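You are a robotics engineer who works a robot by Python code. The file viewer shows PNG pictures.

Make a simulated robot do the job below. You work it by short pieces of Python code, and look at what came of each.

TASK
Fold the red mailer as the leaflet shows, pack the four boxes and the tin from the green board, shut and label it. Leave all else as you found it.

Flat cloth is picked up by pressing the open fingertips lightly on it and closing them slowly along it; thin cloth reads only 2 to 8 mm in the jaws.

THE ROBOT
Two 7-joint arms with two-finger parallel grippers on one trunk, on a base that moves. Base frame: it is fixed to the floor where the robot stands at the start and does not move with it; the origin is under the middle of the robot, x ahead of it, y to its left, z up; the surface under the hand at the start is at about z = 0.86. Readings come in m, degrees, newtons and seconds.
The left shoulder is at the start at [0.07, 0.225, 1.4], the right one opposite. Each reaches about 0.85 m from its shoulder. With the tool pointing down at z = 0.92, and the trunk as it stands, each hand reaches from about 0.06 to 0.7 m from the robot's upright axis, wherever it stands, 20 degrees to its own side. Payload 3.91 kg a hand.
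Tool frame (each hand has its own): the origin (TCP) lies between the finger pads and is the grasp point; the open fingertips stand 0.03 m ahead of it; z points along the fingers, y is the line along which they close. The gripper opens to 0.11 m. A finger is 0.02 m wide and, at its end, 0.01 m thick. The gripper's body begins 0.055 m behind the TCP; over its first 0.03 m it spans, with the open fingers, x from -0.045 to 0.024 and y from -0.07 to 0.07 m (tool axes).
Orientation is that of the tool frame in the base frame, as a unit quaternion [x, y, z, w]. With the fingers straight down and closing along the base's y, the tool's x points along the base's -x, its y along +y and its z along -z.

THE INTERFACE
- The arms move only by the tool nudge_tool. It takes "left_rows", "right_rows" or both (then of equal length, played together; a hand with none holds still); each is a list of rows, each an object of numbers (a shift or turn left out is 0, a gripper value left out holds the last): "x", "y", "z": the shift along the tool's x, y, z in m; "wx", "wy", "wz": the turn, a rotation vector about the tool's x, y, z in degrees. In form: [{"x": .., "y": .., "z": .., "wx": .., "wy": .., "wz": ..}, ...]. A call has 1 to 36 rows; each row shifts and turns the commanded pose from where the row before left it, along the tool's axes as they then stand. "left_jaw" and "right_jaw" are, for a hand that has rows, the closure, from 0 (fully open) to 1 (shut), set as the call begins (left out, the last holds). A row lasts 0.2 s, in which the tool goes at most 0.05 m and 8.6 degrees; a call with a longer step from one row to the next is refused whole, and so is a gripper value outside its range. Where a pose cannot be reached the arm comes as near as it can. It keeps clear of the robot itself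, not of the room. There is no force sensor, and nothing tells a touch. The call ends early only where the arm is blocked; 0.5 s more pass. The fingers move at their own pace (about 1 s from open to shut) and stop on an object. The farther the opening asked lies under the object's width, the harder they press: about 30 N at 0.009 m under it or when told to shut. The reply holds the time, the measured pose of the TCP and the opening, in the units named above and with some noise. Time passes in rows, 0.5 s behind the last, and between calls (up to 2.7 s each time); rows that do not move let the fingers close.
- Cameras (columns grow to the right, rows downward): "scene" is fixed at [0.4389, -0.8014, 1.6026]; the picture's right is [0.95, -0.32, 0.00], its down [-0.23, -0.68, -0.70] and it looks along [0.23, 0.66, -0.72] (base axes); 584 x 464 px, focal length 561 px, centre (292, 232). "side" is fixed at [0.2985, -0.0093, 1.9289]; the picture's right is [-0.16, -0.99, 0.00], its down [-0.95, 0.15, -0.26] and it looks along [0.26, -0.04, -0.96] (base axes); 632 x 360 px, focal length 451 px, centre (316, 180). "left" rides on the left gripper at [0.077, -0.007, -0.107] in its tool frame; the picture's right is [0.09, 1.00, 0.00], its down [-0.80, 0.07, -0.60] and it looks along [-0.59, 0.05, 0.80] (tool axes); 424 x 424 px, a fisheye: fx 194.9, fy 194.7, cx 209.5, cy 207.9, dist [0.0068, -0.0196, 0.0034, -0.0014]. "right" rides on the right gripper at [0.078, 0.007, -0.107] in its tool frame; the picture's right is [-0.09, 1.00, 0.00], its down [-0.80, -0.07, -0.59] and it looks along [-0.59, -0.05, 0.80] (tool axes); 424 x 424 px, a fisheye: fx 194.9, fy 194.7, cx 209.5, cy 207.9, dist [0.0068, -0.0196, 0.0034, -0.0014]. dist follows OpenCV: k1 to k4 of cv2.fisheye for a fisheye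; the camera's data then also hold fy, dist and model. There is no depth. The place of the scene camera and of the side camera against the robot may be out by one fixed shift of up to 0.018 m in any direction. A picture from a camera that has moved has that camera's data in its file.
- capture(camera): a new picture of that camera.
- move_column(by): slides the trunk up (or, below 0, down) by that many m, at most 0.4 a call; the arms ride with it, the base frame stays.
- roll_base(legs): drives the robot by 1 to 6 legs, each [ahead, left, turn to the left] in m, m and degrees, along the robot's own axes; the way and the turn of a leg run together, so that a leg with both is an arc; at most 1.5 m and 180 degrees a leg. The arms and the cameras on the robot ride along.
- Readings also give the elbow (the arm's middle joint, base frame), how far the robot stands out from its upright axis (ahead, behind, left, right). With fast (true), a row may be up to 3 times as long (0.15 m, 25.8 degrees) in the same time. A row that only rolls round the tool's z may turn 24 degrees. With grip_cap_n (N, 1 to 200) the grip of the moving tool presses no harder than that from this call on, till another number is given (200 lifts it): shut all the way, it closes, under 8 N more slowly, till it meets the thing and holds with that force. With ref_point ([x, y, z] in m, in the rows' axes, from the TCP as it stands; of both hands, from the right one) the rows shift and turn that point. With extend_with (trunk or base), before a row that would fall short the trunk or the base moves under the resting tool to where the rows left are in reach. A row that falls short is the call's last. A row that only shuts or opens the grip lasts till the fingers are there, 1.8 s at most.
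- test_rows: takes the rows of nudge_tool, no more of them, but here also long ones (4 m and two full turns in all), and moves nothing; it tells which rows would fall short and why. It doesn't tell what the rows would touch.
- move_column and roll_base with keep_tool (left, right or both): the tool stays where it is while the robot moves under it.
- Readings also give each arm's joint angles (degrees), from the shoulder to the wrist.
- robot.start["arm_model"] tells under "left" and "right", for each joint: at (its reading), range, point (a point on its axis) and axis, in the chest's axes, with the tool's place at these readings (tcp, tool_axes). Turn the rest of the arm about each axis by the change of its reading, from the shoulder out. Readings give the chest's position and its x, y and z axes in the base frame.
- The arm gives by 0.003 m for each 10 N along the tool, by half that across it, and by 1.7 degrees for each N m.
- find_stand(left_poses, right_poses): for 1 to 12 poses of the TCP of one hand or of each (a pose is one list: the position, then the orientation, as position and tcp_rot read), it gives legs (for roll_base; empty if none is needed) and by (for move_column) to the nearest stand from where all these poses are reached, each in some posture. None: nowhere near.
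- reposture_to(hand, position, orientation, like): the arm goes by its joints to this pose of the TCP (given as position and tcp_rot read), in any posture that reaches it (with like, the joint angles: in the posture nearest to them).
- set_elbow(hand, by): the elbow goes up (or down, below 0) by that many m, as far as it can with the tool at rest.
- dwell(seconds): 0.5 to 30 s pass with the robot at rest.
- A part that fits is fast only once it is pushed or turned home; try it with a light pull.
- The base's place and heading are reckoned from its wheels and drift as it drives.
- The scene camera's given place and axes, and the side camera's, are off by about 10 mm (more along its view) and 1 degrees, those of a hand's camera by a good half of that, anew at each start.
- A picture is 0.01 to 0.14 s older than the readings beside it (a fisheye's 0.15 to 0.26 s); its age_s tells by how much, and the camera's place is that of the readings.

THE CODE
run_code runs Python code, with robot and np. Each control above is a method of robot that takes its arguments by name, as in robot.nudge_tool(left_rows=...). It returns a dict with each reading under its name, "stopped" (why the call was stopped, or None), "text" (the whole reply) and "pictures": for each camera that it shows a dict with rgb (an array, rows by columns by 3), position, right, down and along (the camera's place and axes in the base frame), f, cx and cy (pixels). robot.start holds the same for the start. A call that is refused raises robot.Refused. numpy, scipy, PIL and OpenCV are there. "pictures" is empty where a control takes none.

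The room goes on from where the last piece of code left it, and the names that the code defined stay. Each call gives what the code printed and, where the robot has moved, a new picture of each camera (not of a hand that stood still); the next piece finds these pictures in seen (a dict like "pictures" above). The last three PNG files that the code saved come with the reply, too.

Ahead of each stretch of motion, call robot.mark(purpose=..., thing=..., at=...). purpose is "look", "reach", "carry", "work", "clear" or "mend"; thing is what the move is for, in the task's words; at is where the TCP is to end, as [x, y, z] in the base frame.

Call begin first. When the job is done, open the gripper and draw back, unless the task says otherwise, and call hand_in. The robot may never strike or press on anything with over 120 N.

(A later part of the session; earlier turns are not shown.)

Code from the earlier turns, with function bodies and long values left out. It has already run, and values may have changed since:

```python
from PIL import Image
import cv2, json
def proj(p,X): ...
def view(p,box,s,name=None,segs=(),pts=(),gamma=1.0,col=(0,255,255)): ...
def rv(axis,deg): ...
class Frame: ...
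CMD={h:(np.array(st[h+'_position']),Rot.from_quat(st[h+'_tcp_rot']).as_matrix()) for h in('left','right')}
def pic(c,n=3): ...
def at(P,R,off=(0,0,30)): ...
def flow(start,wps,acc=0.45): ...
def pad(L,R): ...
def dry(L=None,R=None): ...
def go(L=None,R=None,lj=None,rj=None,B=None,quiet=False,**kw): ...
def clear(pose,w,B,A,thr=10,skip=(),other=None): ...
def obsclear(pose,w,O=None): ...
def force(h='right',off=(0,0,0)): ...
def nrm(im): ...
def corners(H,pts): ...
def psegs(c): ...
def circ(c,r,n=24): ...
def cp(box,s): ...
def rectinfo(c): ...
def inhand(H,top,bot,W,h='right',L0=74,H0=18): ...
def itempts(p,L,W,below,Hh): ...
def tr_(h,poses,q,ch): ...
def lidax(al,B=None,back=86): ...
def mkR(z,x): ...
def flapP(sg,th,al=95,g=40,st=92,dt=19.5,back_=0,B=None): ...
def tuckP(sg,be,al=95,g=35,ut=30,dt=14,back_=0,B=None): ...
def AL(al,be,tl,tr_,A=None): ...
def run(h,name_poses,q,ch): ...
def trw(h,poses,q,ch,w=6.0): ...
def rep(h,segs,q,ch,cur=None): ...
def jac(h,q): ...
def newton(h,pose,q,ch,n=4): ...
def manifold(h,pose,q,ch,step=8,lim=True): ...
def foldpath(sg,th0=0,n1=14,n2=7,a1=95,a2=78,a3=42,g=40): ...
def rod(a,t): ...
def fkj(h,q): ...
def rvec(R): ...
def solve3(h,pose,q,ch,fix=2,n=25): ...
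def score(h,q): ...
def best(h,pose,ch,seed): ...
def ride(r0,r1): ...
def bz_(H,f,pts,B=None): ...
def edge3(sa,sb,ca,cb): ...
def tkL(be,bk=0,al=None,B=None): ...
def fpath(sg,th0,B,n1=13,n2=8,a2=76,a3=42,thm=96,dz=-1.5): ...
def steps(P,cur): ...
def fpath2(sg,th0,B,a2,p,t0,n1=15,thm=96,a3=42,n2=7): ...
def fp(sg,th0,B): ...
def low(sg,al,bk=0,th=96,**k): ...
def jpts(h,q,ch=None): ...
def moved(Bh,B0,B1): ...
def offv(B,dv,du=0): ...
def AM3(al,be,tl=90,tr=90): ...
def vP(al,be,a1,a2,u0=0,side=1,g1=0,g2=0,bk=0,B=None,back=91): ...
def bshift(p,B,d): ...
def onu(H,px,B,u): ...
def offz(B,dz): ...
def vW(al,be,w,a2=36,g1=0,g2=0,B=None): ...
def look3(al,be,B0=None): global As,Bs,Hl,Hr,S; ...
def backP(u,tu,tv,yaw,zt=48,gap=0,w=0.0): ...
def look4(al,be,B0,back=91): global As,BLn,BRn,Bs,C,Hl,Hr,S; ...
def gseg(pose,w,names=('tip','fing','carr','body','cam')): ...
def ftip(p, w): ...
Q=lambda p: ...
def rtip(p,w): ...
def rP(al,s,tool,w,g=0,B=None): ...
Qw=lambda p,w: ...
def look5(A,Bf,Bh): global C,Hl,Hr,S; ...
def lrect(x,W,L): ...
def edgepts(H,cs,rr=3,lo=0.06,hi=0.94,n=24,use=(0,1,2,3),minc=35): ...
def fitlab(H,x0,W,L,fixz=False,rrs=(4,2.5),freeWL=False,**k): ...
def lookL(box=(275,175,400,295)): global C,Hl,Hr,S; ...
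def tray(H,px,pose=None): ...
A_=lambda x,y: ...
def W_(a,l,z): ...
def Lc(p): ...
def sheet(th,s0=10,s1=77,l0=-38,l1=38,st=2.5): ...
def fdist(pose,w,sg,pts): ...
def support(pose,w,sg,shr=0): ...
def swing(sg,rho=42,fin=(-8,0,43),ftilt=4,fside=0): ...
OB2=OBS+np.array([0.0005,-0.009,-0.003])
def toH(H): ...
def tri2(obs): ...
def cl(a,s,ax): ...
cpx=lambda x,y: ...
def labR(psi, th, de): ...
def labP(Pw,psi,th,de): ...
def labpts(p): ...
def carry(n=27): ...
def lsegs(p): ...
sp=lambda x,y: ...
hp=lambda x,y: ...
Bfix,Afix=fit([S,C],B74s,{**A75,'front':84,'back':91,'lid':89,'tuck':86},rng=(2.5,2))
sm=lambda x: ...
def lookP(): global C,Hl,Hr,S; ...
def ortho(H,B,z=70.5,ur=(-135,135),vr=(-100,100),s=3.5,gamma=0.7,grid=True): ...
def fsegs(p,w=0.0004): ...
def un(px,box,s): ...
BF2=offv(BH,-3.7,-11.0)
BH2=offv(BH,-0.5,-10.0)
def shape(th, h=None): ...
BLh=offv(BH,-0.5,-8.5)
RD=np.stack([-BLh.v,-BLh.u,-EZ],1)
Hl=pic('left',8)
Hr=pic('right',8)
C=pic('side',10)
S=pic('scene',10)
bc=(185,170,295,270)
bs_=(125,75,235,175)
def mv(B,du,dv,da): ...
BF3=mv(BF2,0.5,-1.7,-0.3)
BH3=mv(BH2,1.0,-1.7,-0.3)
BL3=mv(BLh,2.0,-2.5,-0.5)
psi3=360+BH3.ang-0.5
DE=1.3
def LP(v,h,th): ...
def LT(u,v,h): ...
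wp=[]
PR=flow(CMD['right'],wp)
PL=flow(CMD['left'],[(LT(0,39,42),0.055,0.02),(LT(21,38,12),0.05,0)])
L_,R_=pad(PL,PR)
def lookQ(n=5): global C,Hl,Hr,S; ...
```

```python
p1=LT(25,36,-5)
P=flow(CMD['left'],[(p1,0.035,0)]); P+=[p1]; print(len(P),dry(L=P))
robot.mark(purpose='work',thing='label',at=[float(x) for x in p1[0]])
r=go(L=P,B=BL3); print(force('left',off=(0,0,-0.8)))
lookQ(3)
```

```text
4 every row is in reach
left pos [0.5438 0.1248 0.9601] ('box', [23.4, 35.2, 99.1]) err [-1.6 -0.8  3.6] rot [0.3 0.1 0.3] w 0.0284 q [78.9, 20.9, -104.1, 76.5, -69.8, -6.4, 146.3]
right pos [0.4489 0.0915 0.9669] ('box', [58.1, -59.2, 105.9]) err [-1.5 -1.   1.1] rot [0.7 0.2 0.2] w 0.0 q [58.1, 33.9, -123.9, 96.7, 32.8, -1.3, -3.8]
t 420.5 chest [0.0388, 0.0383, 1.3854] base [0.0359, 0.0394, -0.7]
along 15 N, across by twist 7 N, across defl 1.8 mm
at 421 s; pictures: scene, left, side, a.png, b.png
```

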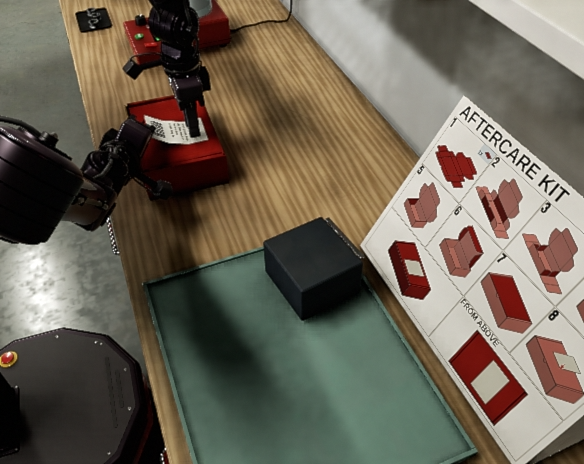

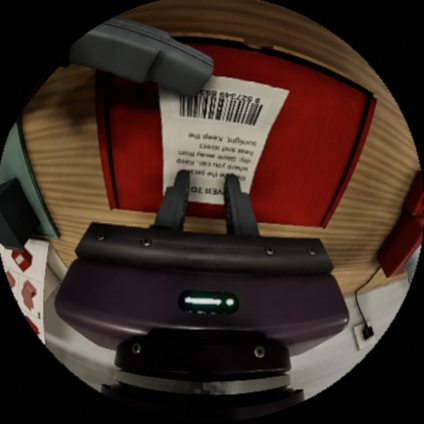

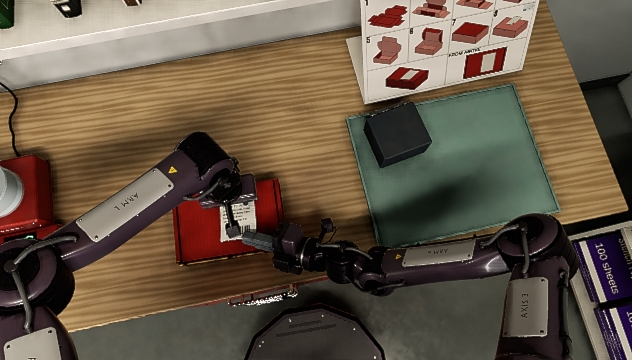

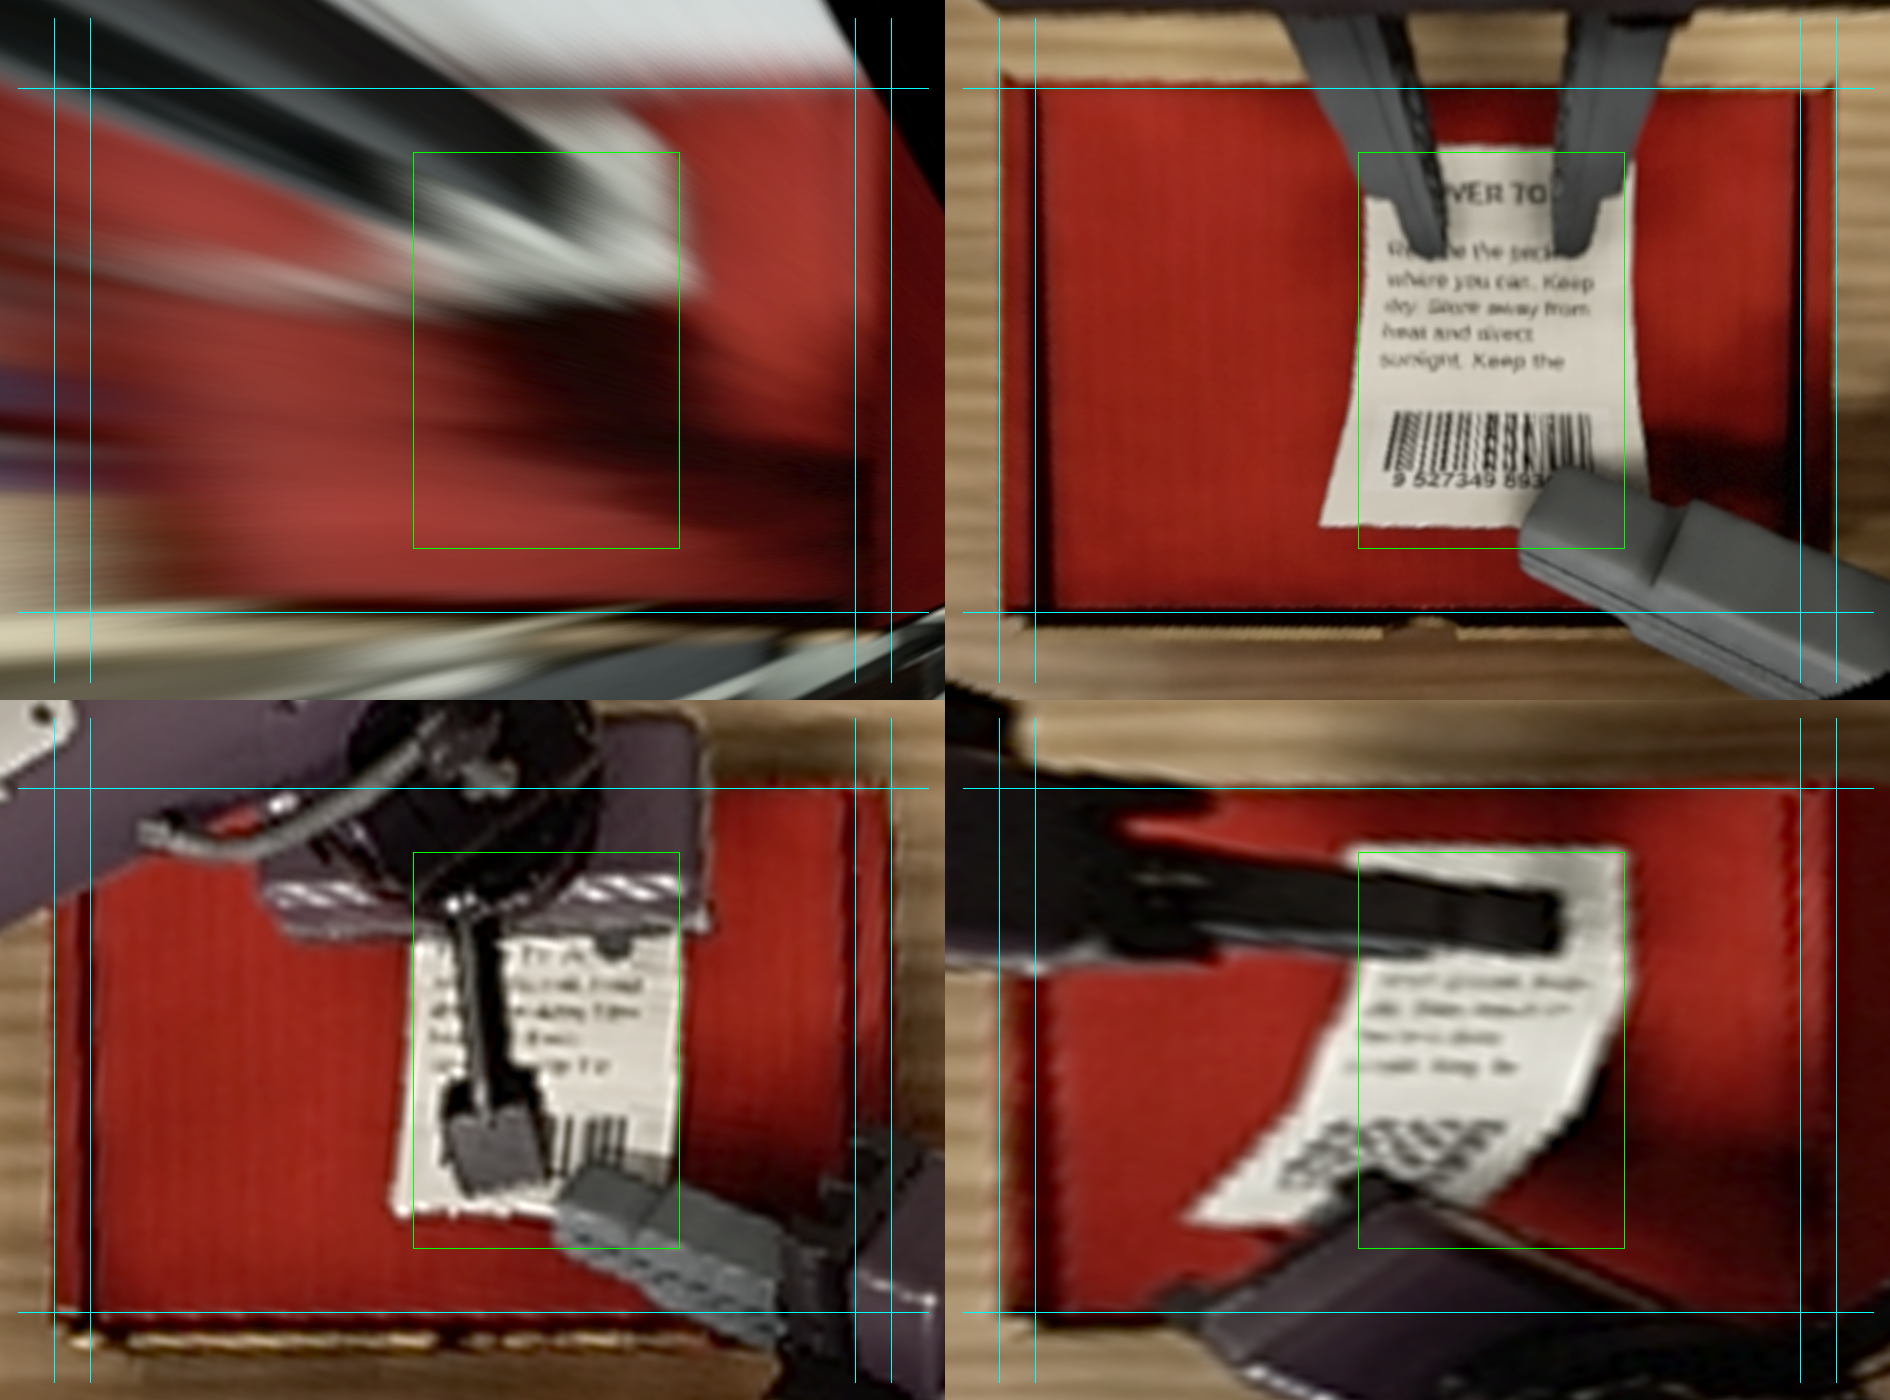

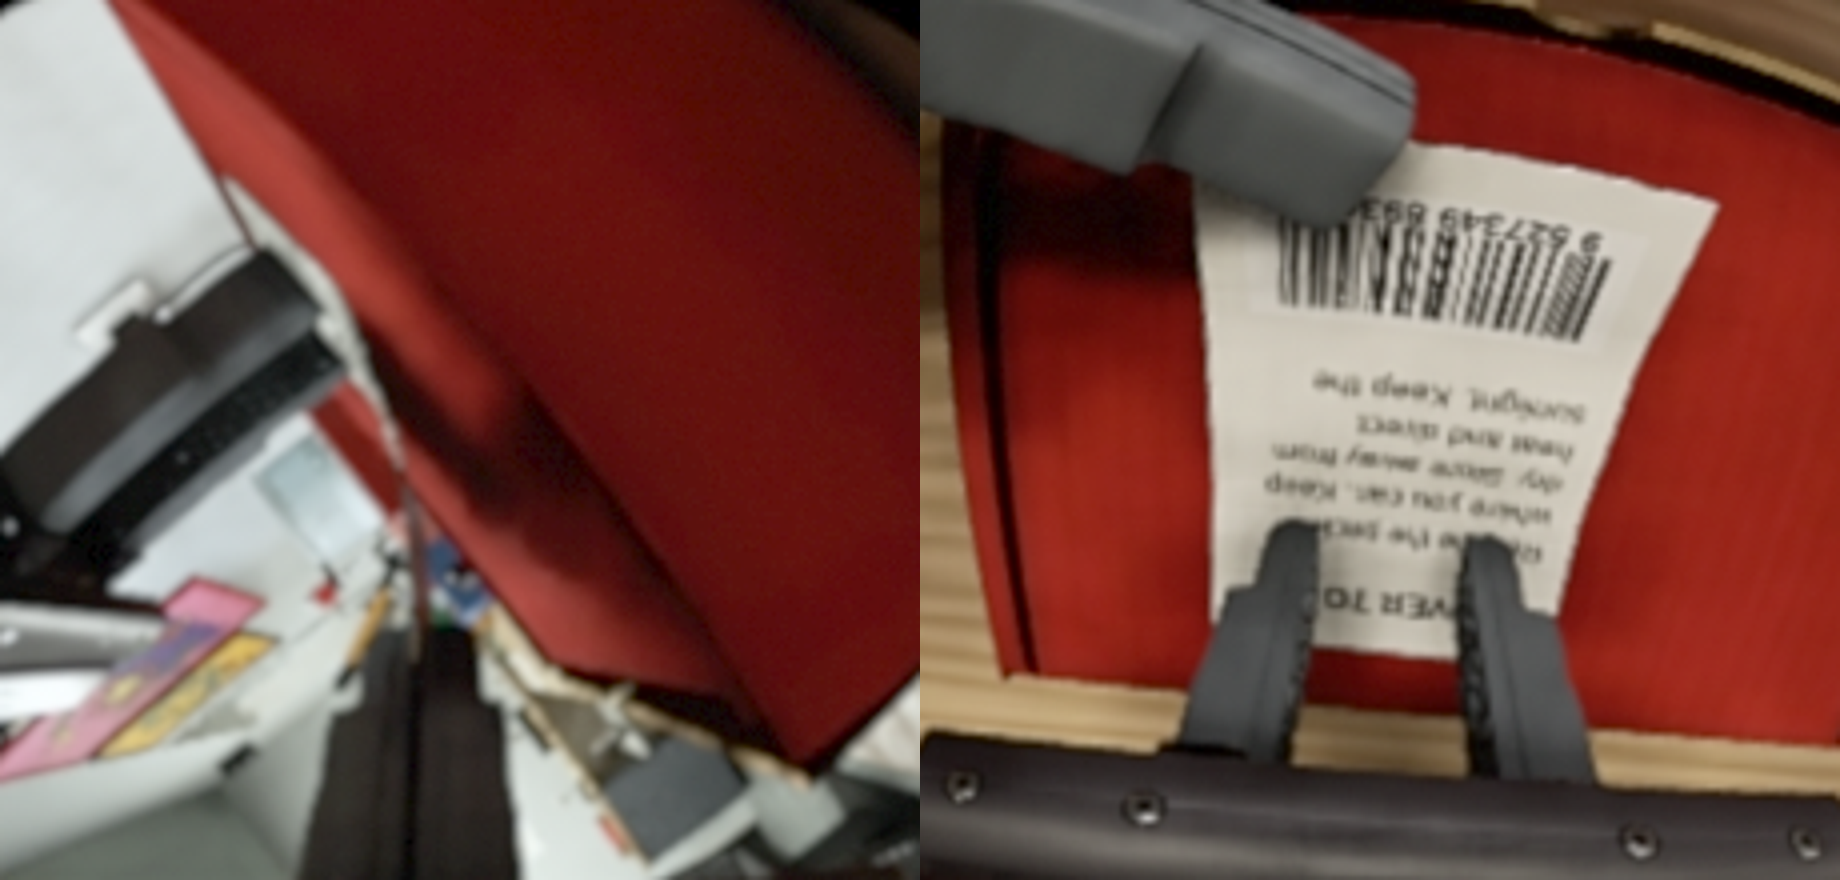

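```python
c0=CMD['right']; a1=bshift(c0,BH3,(5,-28,1))
P=[c0]+flow(c0,[(a1,0.04,0)])
print(len(P),dry(R=P),[clear(p,0.009,BH3,Afix,thr=10,other=(CMD['left'],0.028)) for p in P])
robot.mark(purpose='clear',thing='label',at=[float(x) for x in a1[0]])
r=go(R=P,rj=1-9/110,B=BH3)
lookQ(4)
```

```text
5 every row is in reach [{}, {}, {}, {}, {}]
left pos [0.5439 0.1248 0.9601] ('box', [26.0, 34.4, 99.1]) err [-1.6 -0.7  3.6] rot [0.3 0.1 0.2] w 0.0284 q [78.8, 20.7, -104.1, 76.2, -69.7, -6.4, 146.2]
right pos [0.4209 0.0868 0.969 ] ('box', [65.5, -88.1, 108.0]) err [-1.4 -0.9  2.1] rot [0.2 0.  0.2] w 0.0086 q [57.2, 35.4, -125.8, 100.5, 34.8, -2.8, -6.6]
t 422.8 chest [0.0379, 0.0376, 1.3855] base [0.0359, 0.0394, -0.7]
at 423 s; pictures: scene, right, side, a.png, b.png
```

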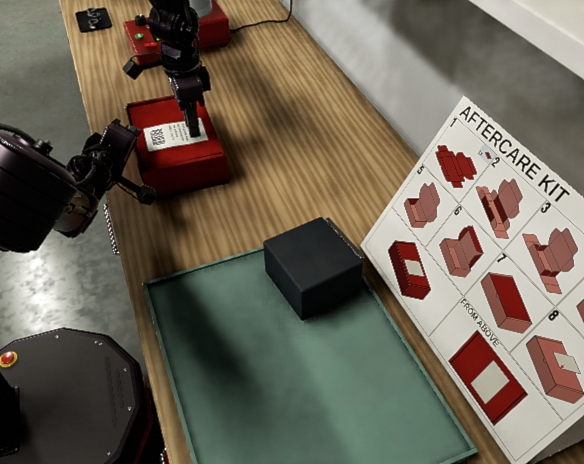

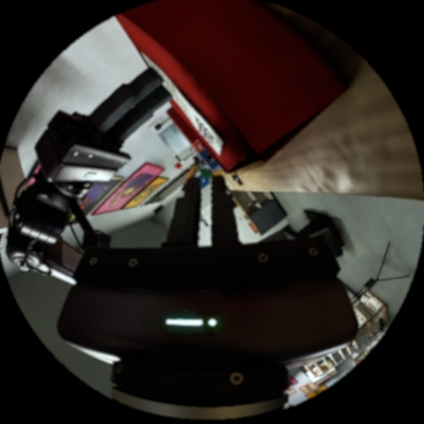

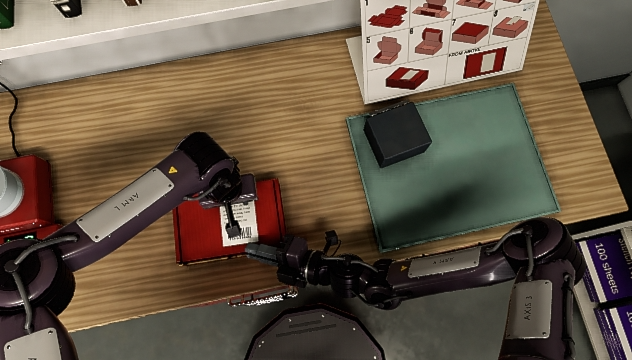

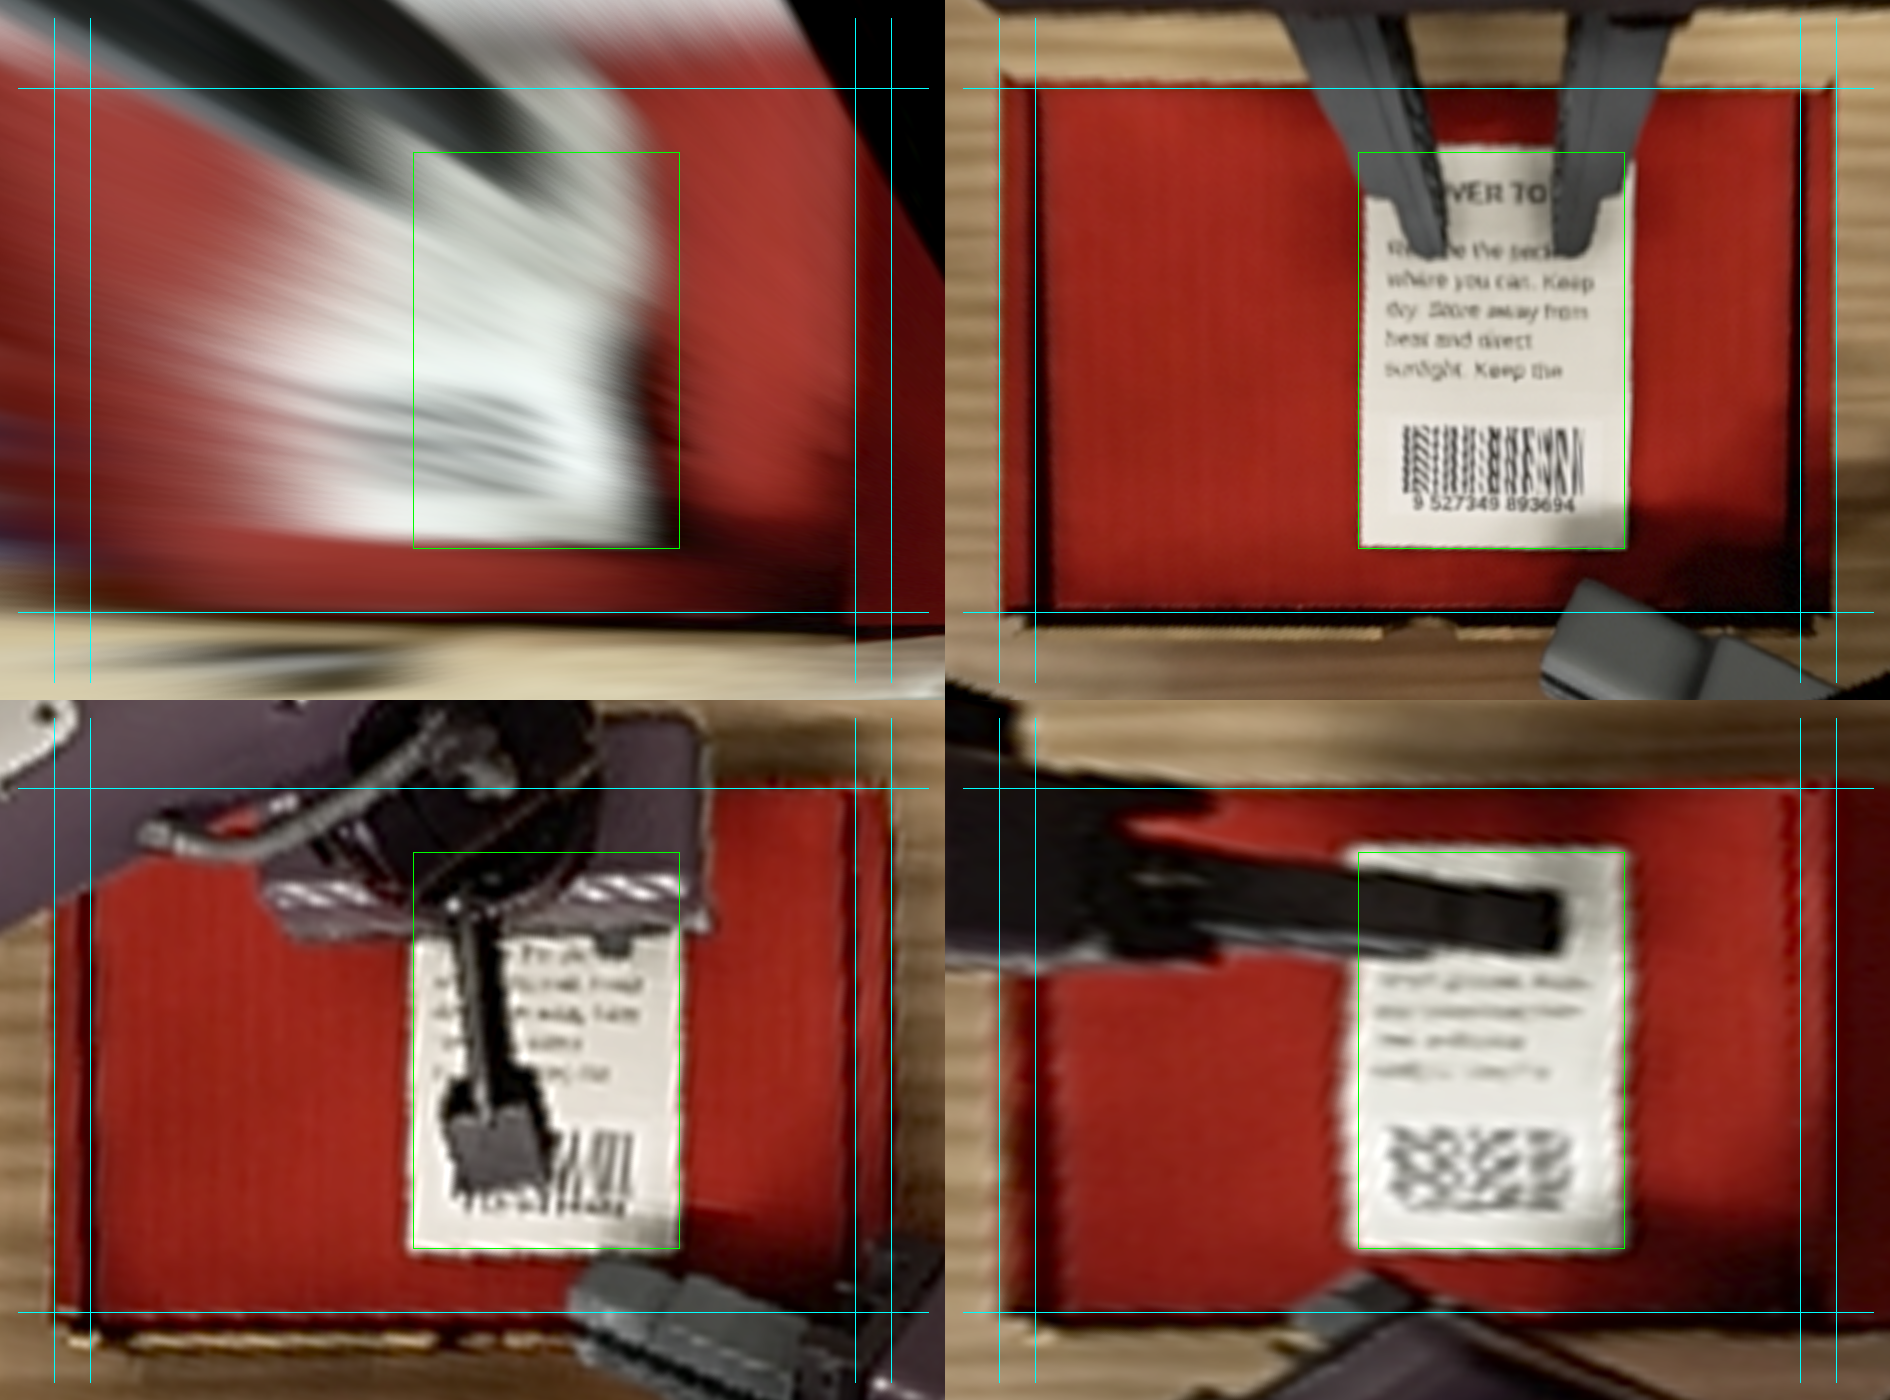

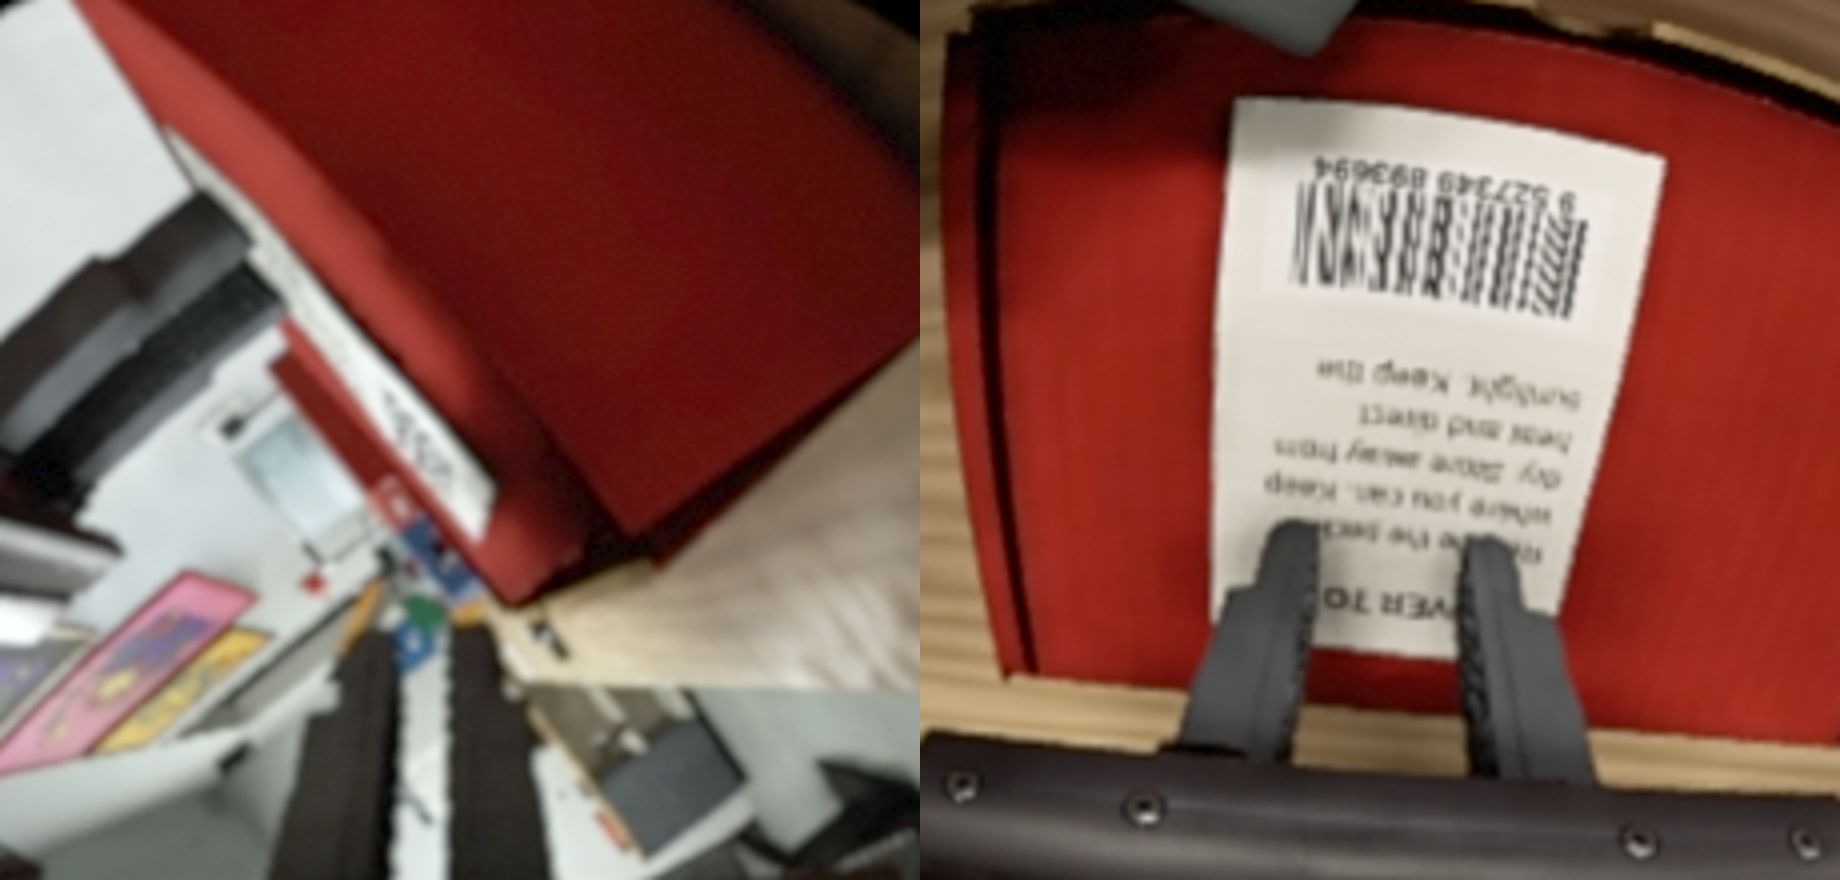

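```python
def hs(v): return 69.1+0.036*(v-35)-70.5-0.8
def dab(u,v0,v1,d=5.2):
    return [LT(u,v0,hs(v0)+5),LT(u,(v0+v1)/2,hs(v0)+9),LT(u,v1,hs(v1)+6),LT(u,v1,hs(v1)-0.5),LT(u,v1,hs(v1)-d+1.2),LT(u,v1,hs(v1)-d),LT(u,v1,hs(v1)-d),LT(u,v1,hs(v1)-d)]
PL=dab(24.5,36,11)+dab(24,11,-15)+dab(24,-15,-41)
c0=CMD['right']
pk=bshift(c0,BH3,(215,-45,125)); pk=(pk[0],rv(c0[1][:,0],0)@c0[1])
PR=flow(c0,[(bshift(c0,BH3,(45,-18,35)),0.14,0.03),(pk,0.16,0)])
print(len(PL),len(PR),dry(L=PL,R=PR), np.round(pk[0],3))
L_,R_=pad(PL,PR)
print([clear(a,0.028,BL3,Afix,thr=8,other=(b,0.009),skip=(('tip','lid'),)) for a,b in zip(L_,R_)])
print([clear(b,0.009,BH3,Afix,thr=10) for b in PR], obsclear(pk,0.11,OB2))
```

```text
24 10 every row is in reach [ 0.374 -0.129  1.092]
[{}, {}, {}, {}, {}, {}, {}, {}, {}, {}, {}, {}, {}, {}, {}, {}, {}, {}, {}, {}, {}, {}, {}, {}]
[{}, {}, {}, {}, {}, {}, {}, {}, {}, {}] (223, 'cam')
at 423 s; pictures: scene, side
```

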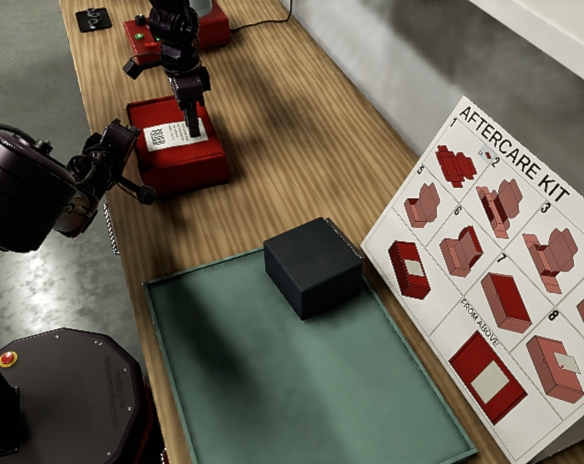

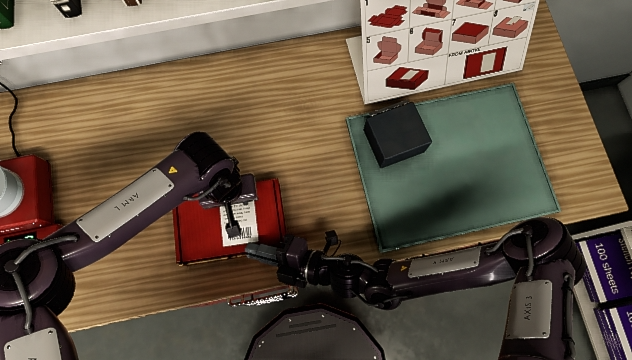

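```python
robot.mark(purpose='work',thing='label',at=[float(x) for x in PL[-1][0]])
r=go(L=PL,R=PR,rj=0.0,B=BL3); print(force('left',off=(0,0,-0.8)))
lookQ(4)
```

```text
left pos [0.4641 0.1256 0.9576] ('box', [23.8, -44.5, 96.6]) err [-0.2 -3.5  6.3] rot [0.3 0.1 0.2] w 0.0279 q [77.7, 27.4, -105.4, 94.6, -69.7, -12.9, 157.0]
right pos [ 0.3749 -0.1287  1.0919] ('box', [279.5, -129.7, 230.9]) err [-0.4  0.7  0.1] rot [ 0.3  0.  -0.1] w 0.1101 q [67.0, 92.8, -120.0, 129.4, 8.7, 24.3, -15.2]
t 428.4 chest [0.0347, 0.0361, 1.3858] base [0.0359, 0.0394, -0.7]
along 24 N, across by twist 6 N, across defl 3.4 mm
at 428 s; pictures: scene, right, left, side, a.png, b.png
```

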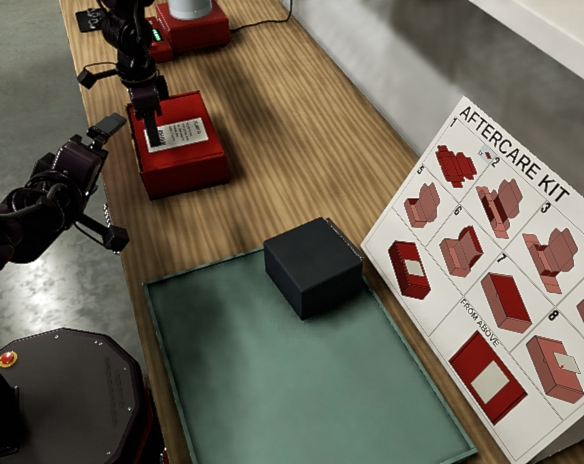

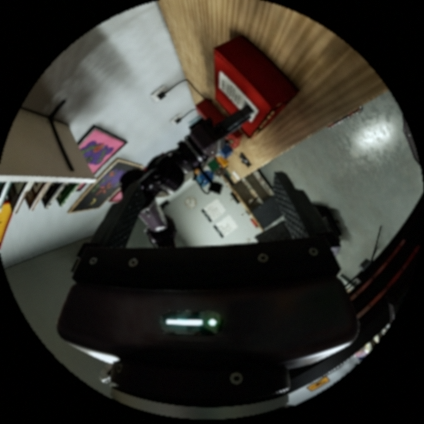

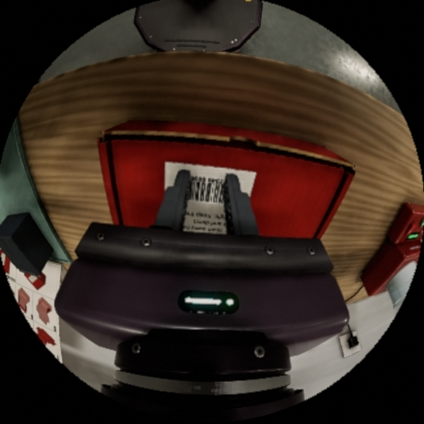

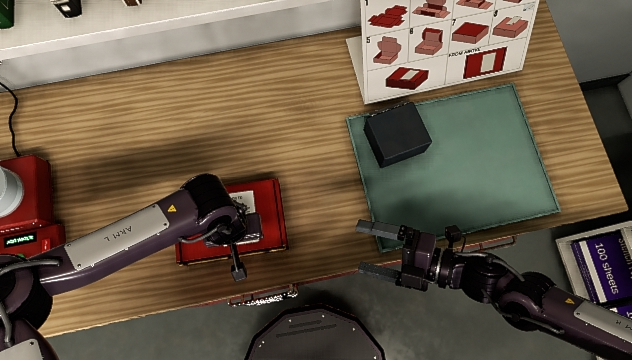

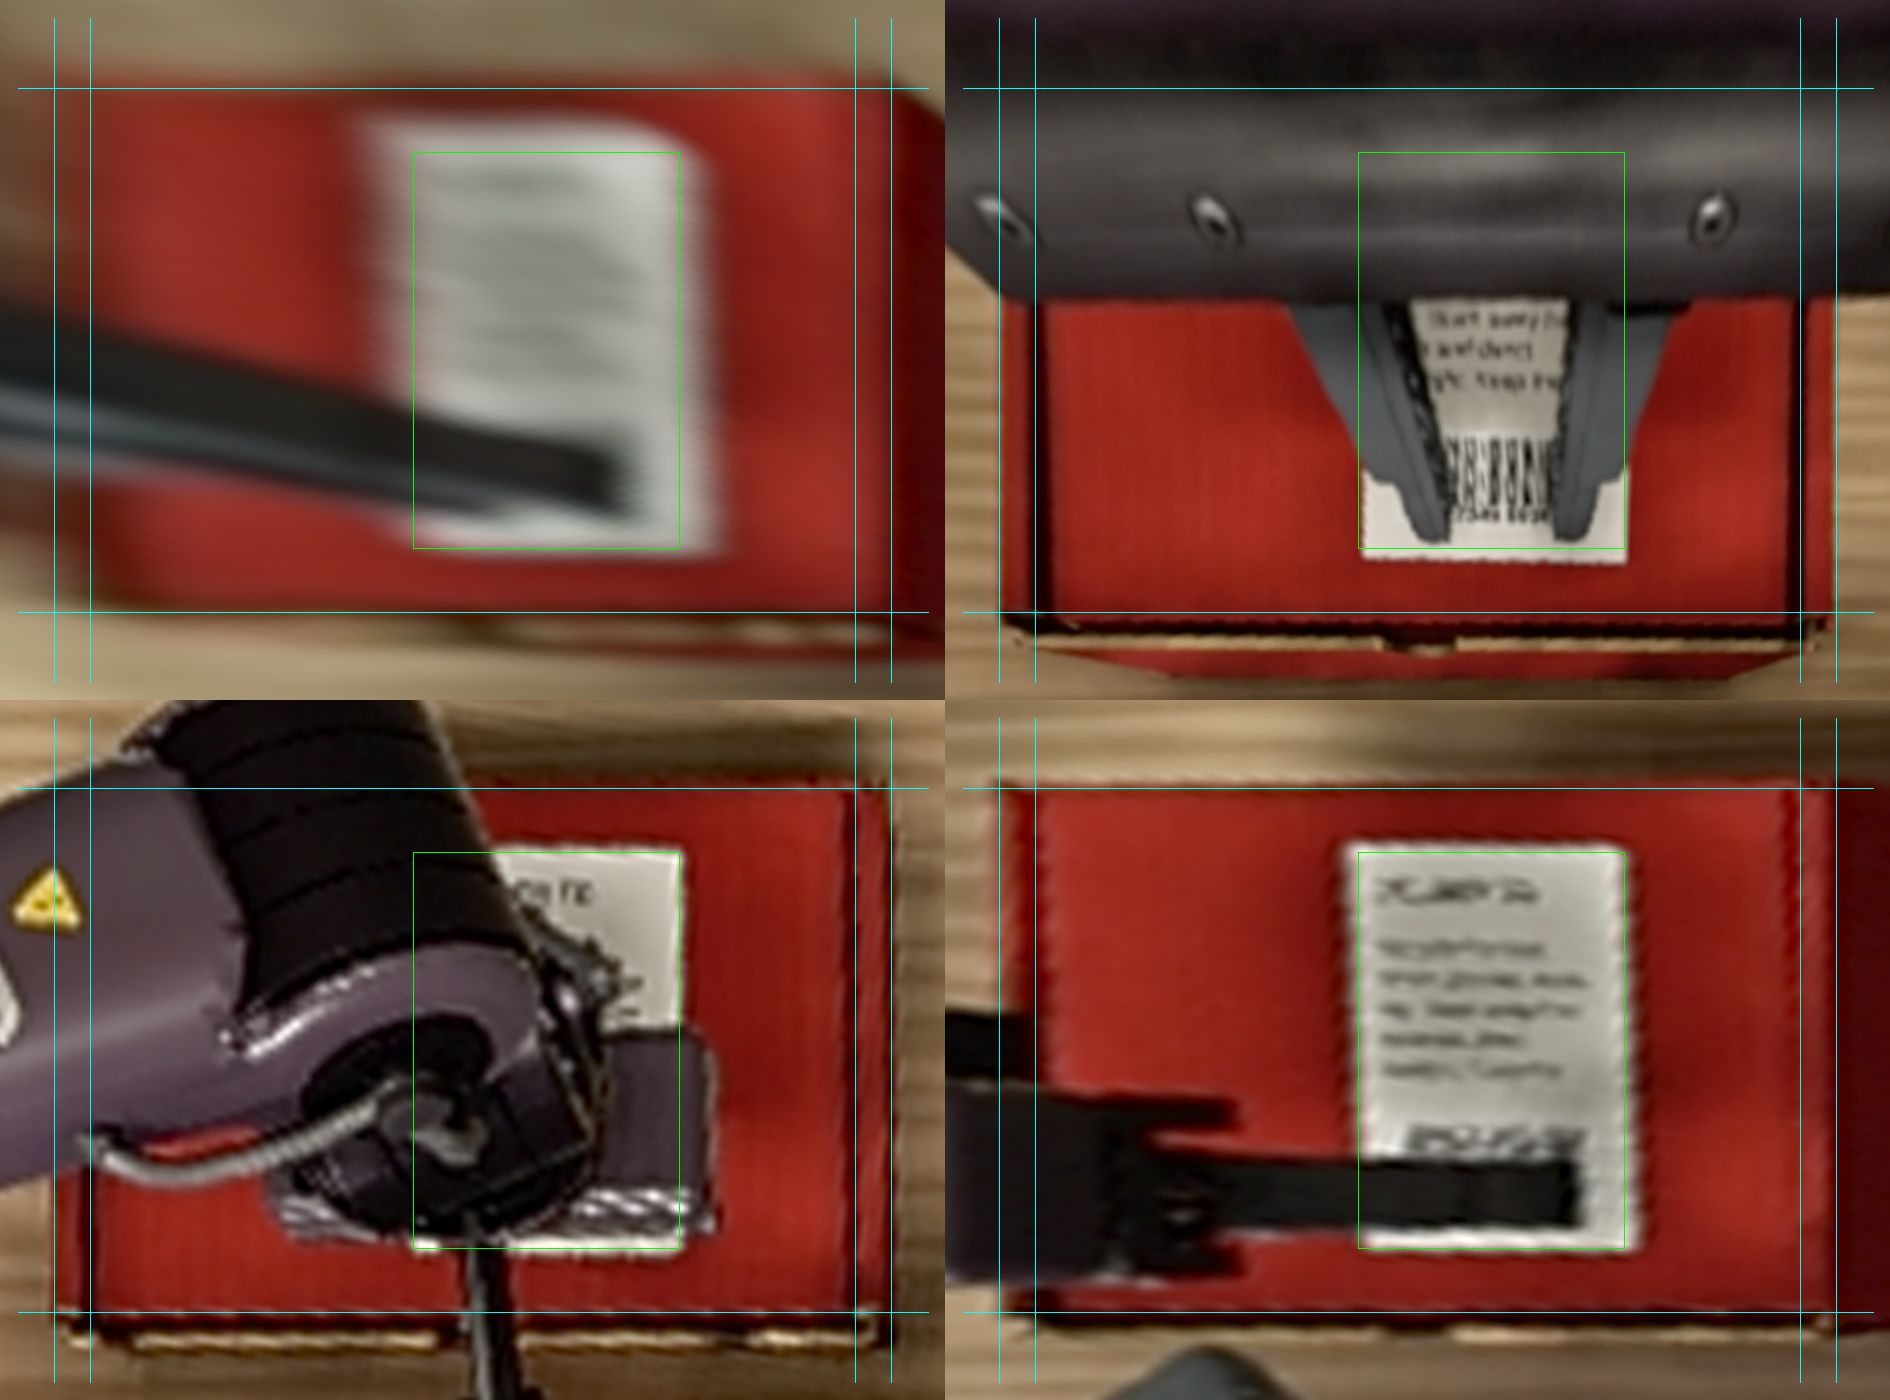

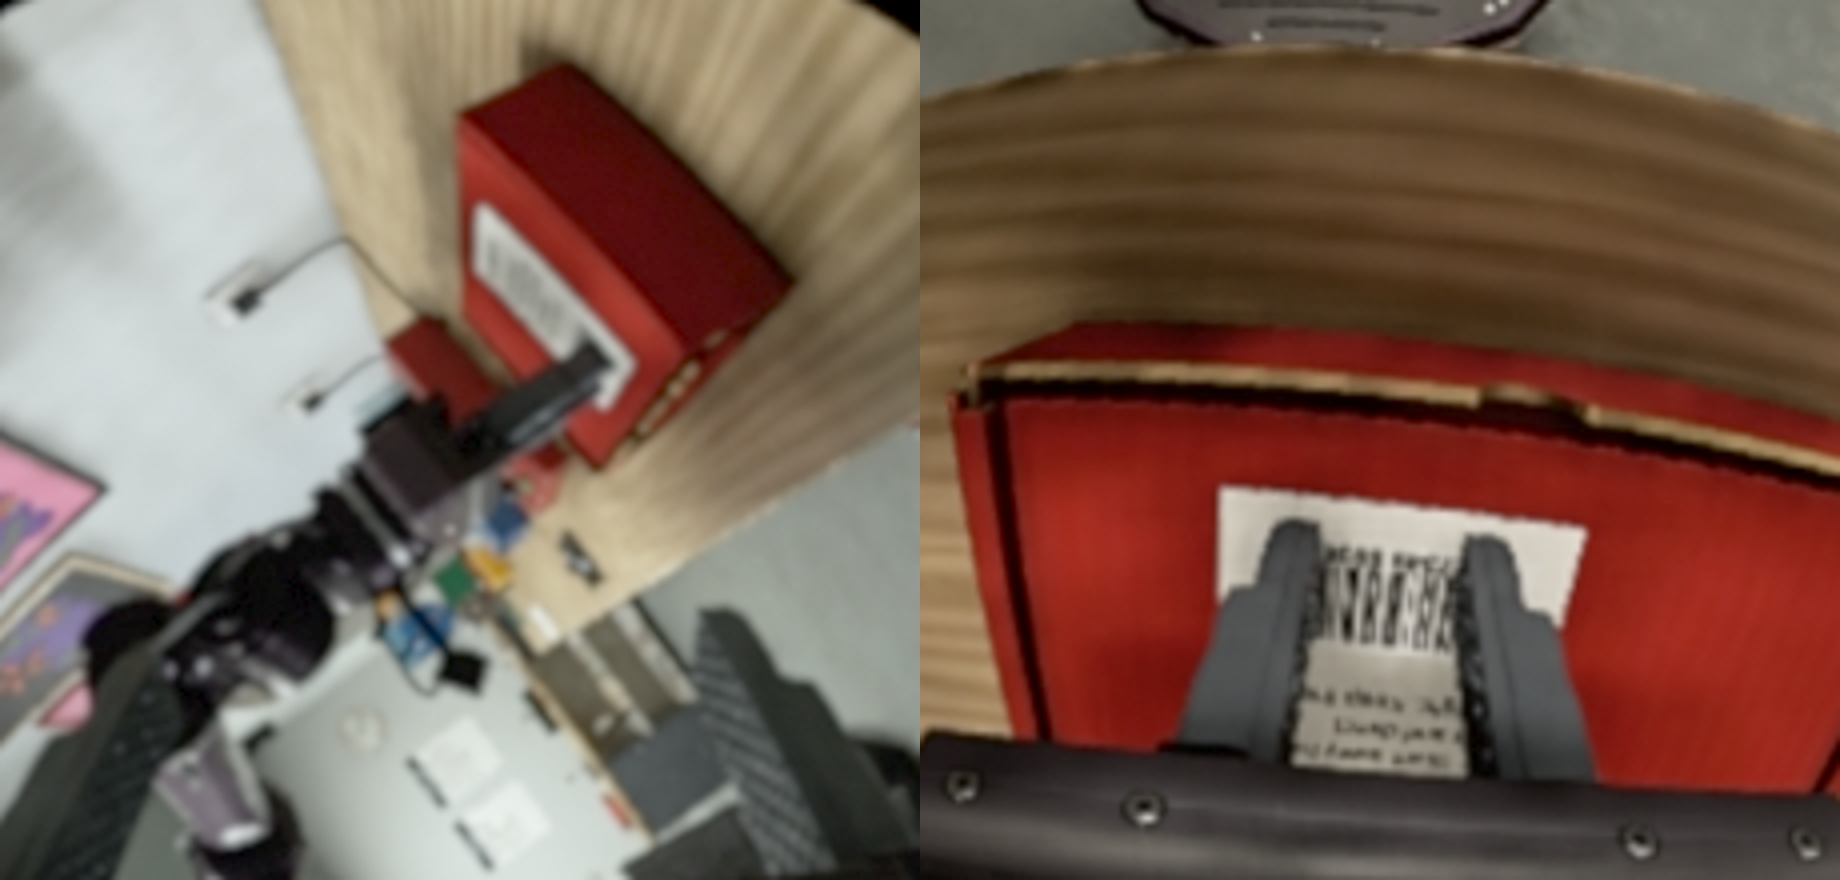

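```python
HlA=pic('left',8); SA=pic('scene',8); CA=pic('side',8)
c0=CMD['left']; e1=bshift(c0,BL3,(0,0,4.4))
P=[bshift(c0,BL3,(0,0,3)),e1]+[bshift(e1,BL3,(-d,0,0)) for d in(1.3,2.6,4.0)]
print(dry(L=P))
robot.mark(purpose='work',thing='label',at=[float(x) for x in P[-1][0]])
r=go(L=P,B=BL3); print(force('left',off=(0,0,0)))
HlB=pic('left',8); SB=pic('scene',8); CB=pic('side',8)
def prof(H,B,v0,v1,z=66.5):
    uu,vv=np.meshgrid(np.arange(-130,130,0.25),np.arange(v0,v1,0.5)); P=B.o+(np.stack([uu,vv,np.full_like(uu,z)],-1).reshape(-1,3)@B.M.T)/1000
    uv=proj(H,P).reshape(uu.shape+(2,)).astype(np.float32); return uu[0],cv2.remap(H['rgb'].astype(np.float32),uv[...,0],uv[...,1],cv2.INTER_CUBIC).mean(0)
def edges(H,B,v0,v1,z=66.5):
    u,p=prof(H,B,v0,v1,z); g=np.gradient(p[:,1]); gr=np.gradient(p[:,0]); out=[]
    for sig,lo,hi in((gr,-112,-98),(g,-28,-8),(-g,50,70),(-gr,98,112)):
        m=(u>lo)&(u<hi); s=sig[m]; w=np.clip(s-0.4*s.max(),0,None); out.append((u[m]*w).sum()/w.sum())
    o=np.array(out); return np.round(o,2),'label centre from lid centre %.2f'%((o[1]+o[2]-o[0]-o[3])/2)
for H_ in(HlA,HlB): print(edges(H_,BL3,-57,-50))
for H_ in(SA,SB): print(edges(H_,BF3,-20,50,68.5))
Image.fromarray(np.vstack([ortho(H_,BL3,z=66.5,vr=(-100,0),s=6) for H_ in(HlA,HlB)])).save('a.png')
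```

```text
every row is in reach
left pos [0.4654 0.1267 0.9581] ('box', [22.7, -43.3, 97.1]) err [ 2.7 -2.3  2.3] rot [ 0.3 -0.1  0.2] w 0.028 q [77.7, 28.2, -105.3, 95.3, -69.5, -13.0, 156.7]
right pos [ 0.3751 -0.1293  1.0915] ('box', [280.0, -129.4, 230.5]) err [ 0.1  1.  -0.4] rot [ 0.2 -0.  -0.2] w 0.1101 q [66.9, 93.0, -120.0, 129.6, 8.7, 24.2, -15.4]
t 429.8 chest [0.038, 0.0342, 1.3858] base [0.0359, 0.0393, -0.8]
along 8 N, across by twist 6 N, across defl 3.5 mm
(array([-106.28,  -16.21,   59.97,  106.32]), 'label centre from lid centre 21.86')
(array([-107.23,  -17.  ,   59.1 ,  105.84]), 'label centre from lid centre 21.75')
(array([-106.16,  -17.72,   59.82,  104.39]), 'label centre from lid centre 21.93')
(array([-106.33,  -17.91,   59.54,  104.24]), 'label centre from lid centre 21.86')
at 430 s; pictures: scene, side, a.png
```

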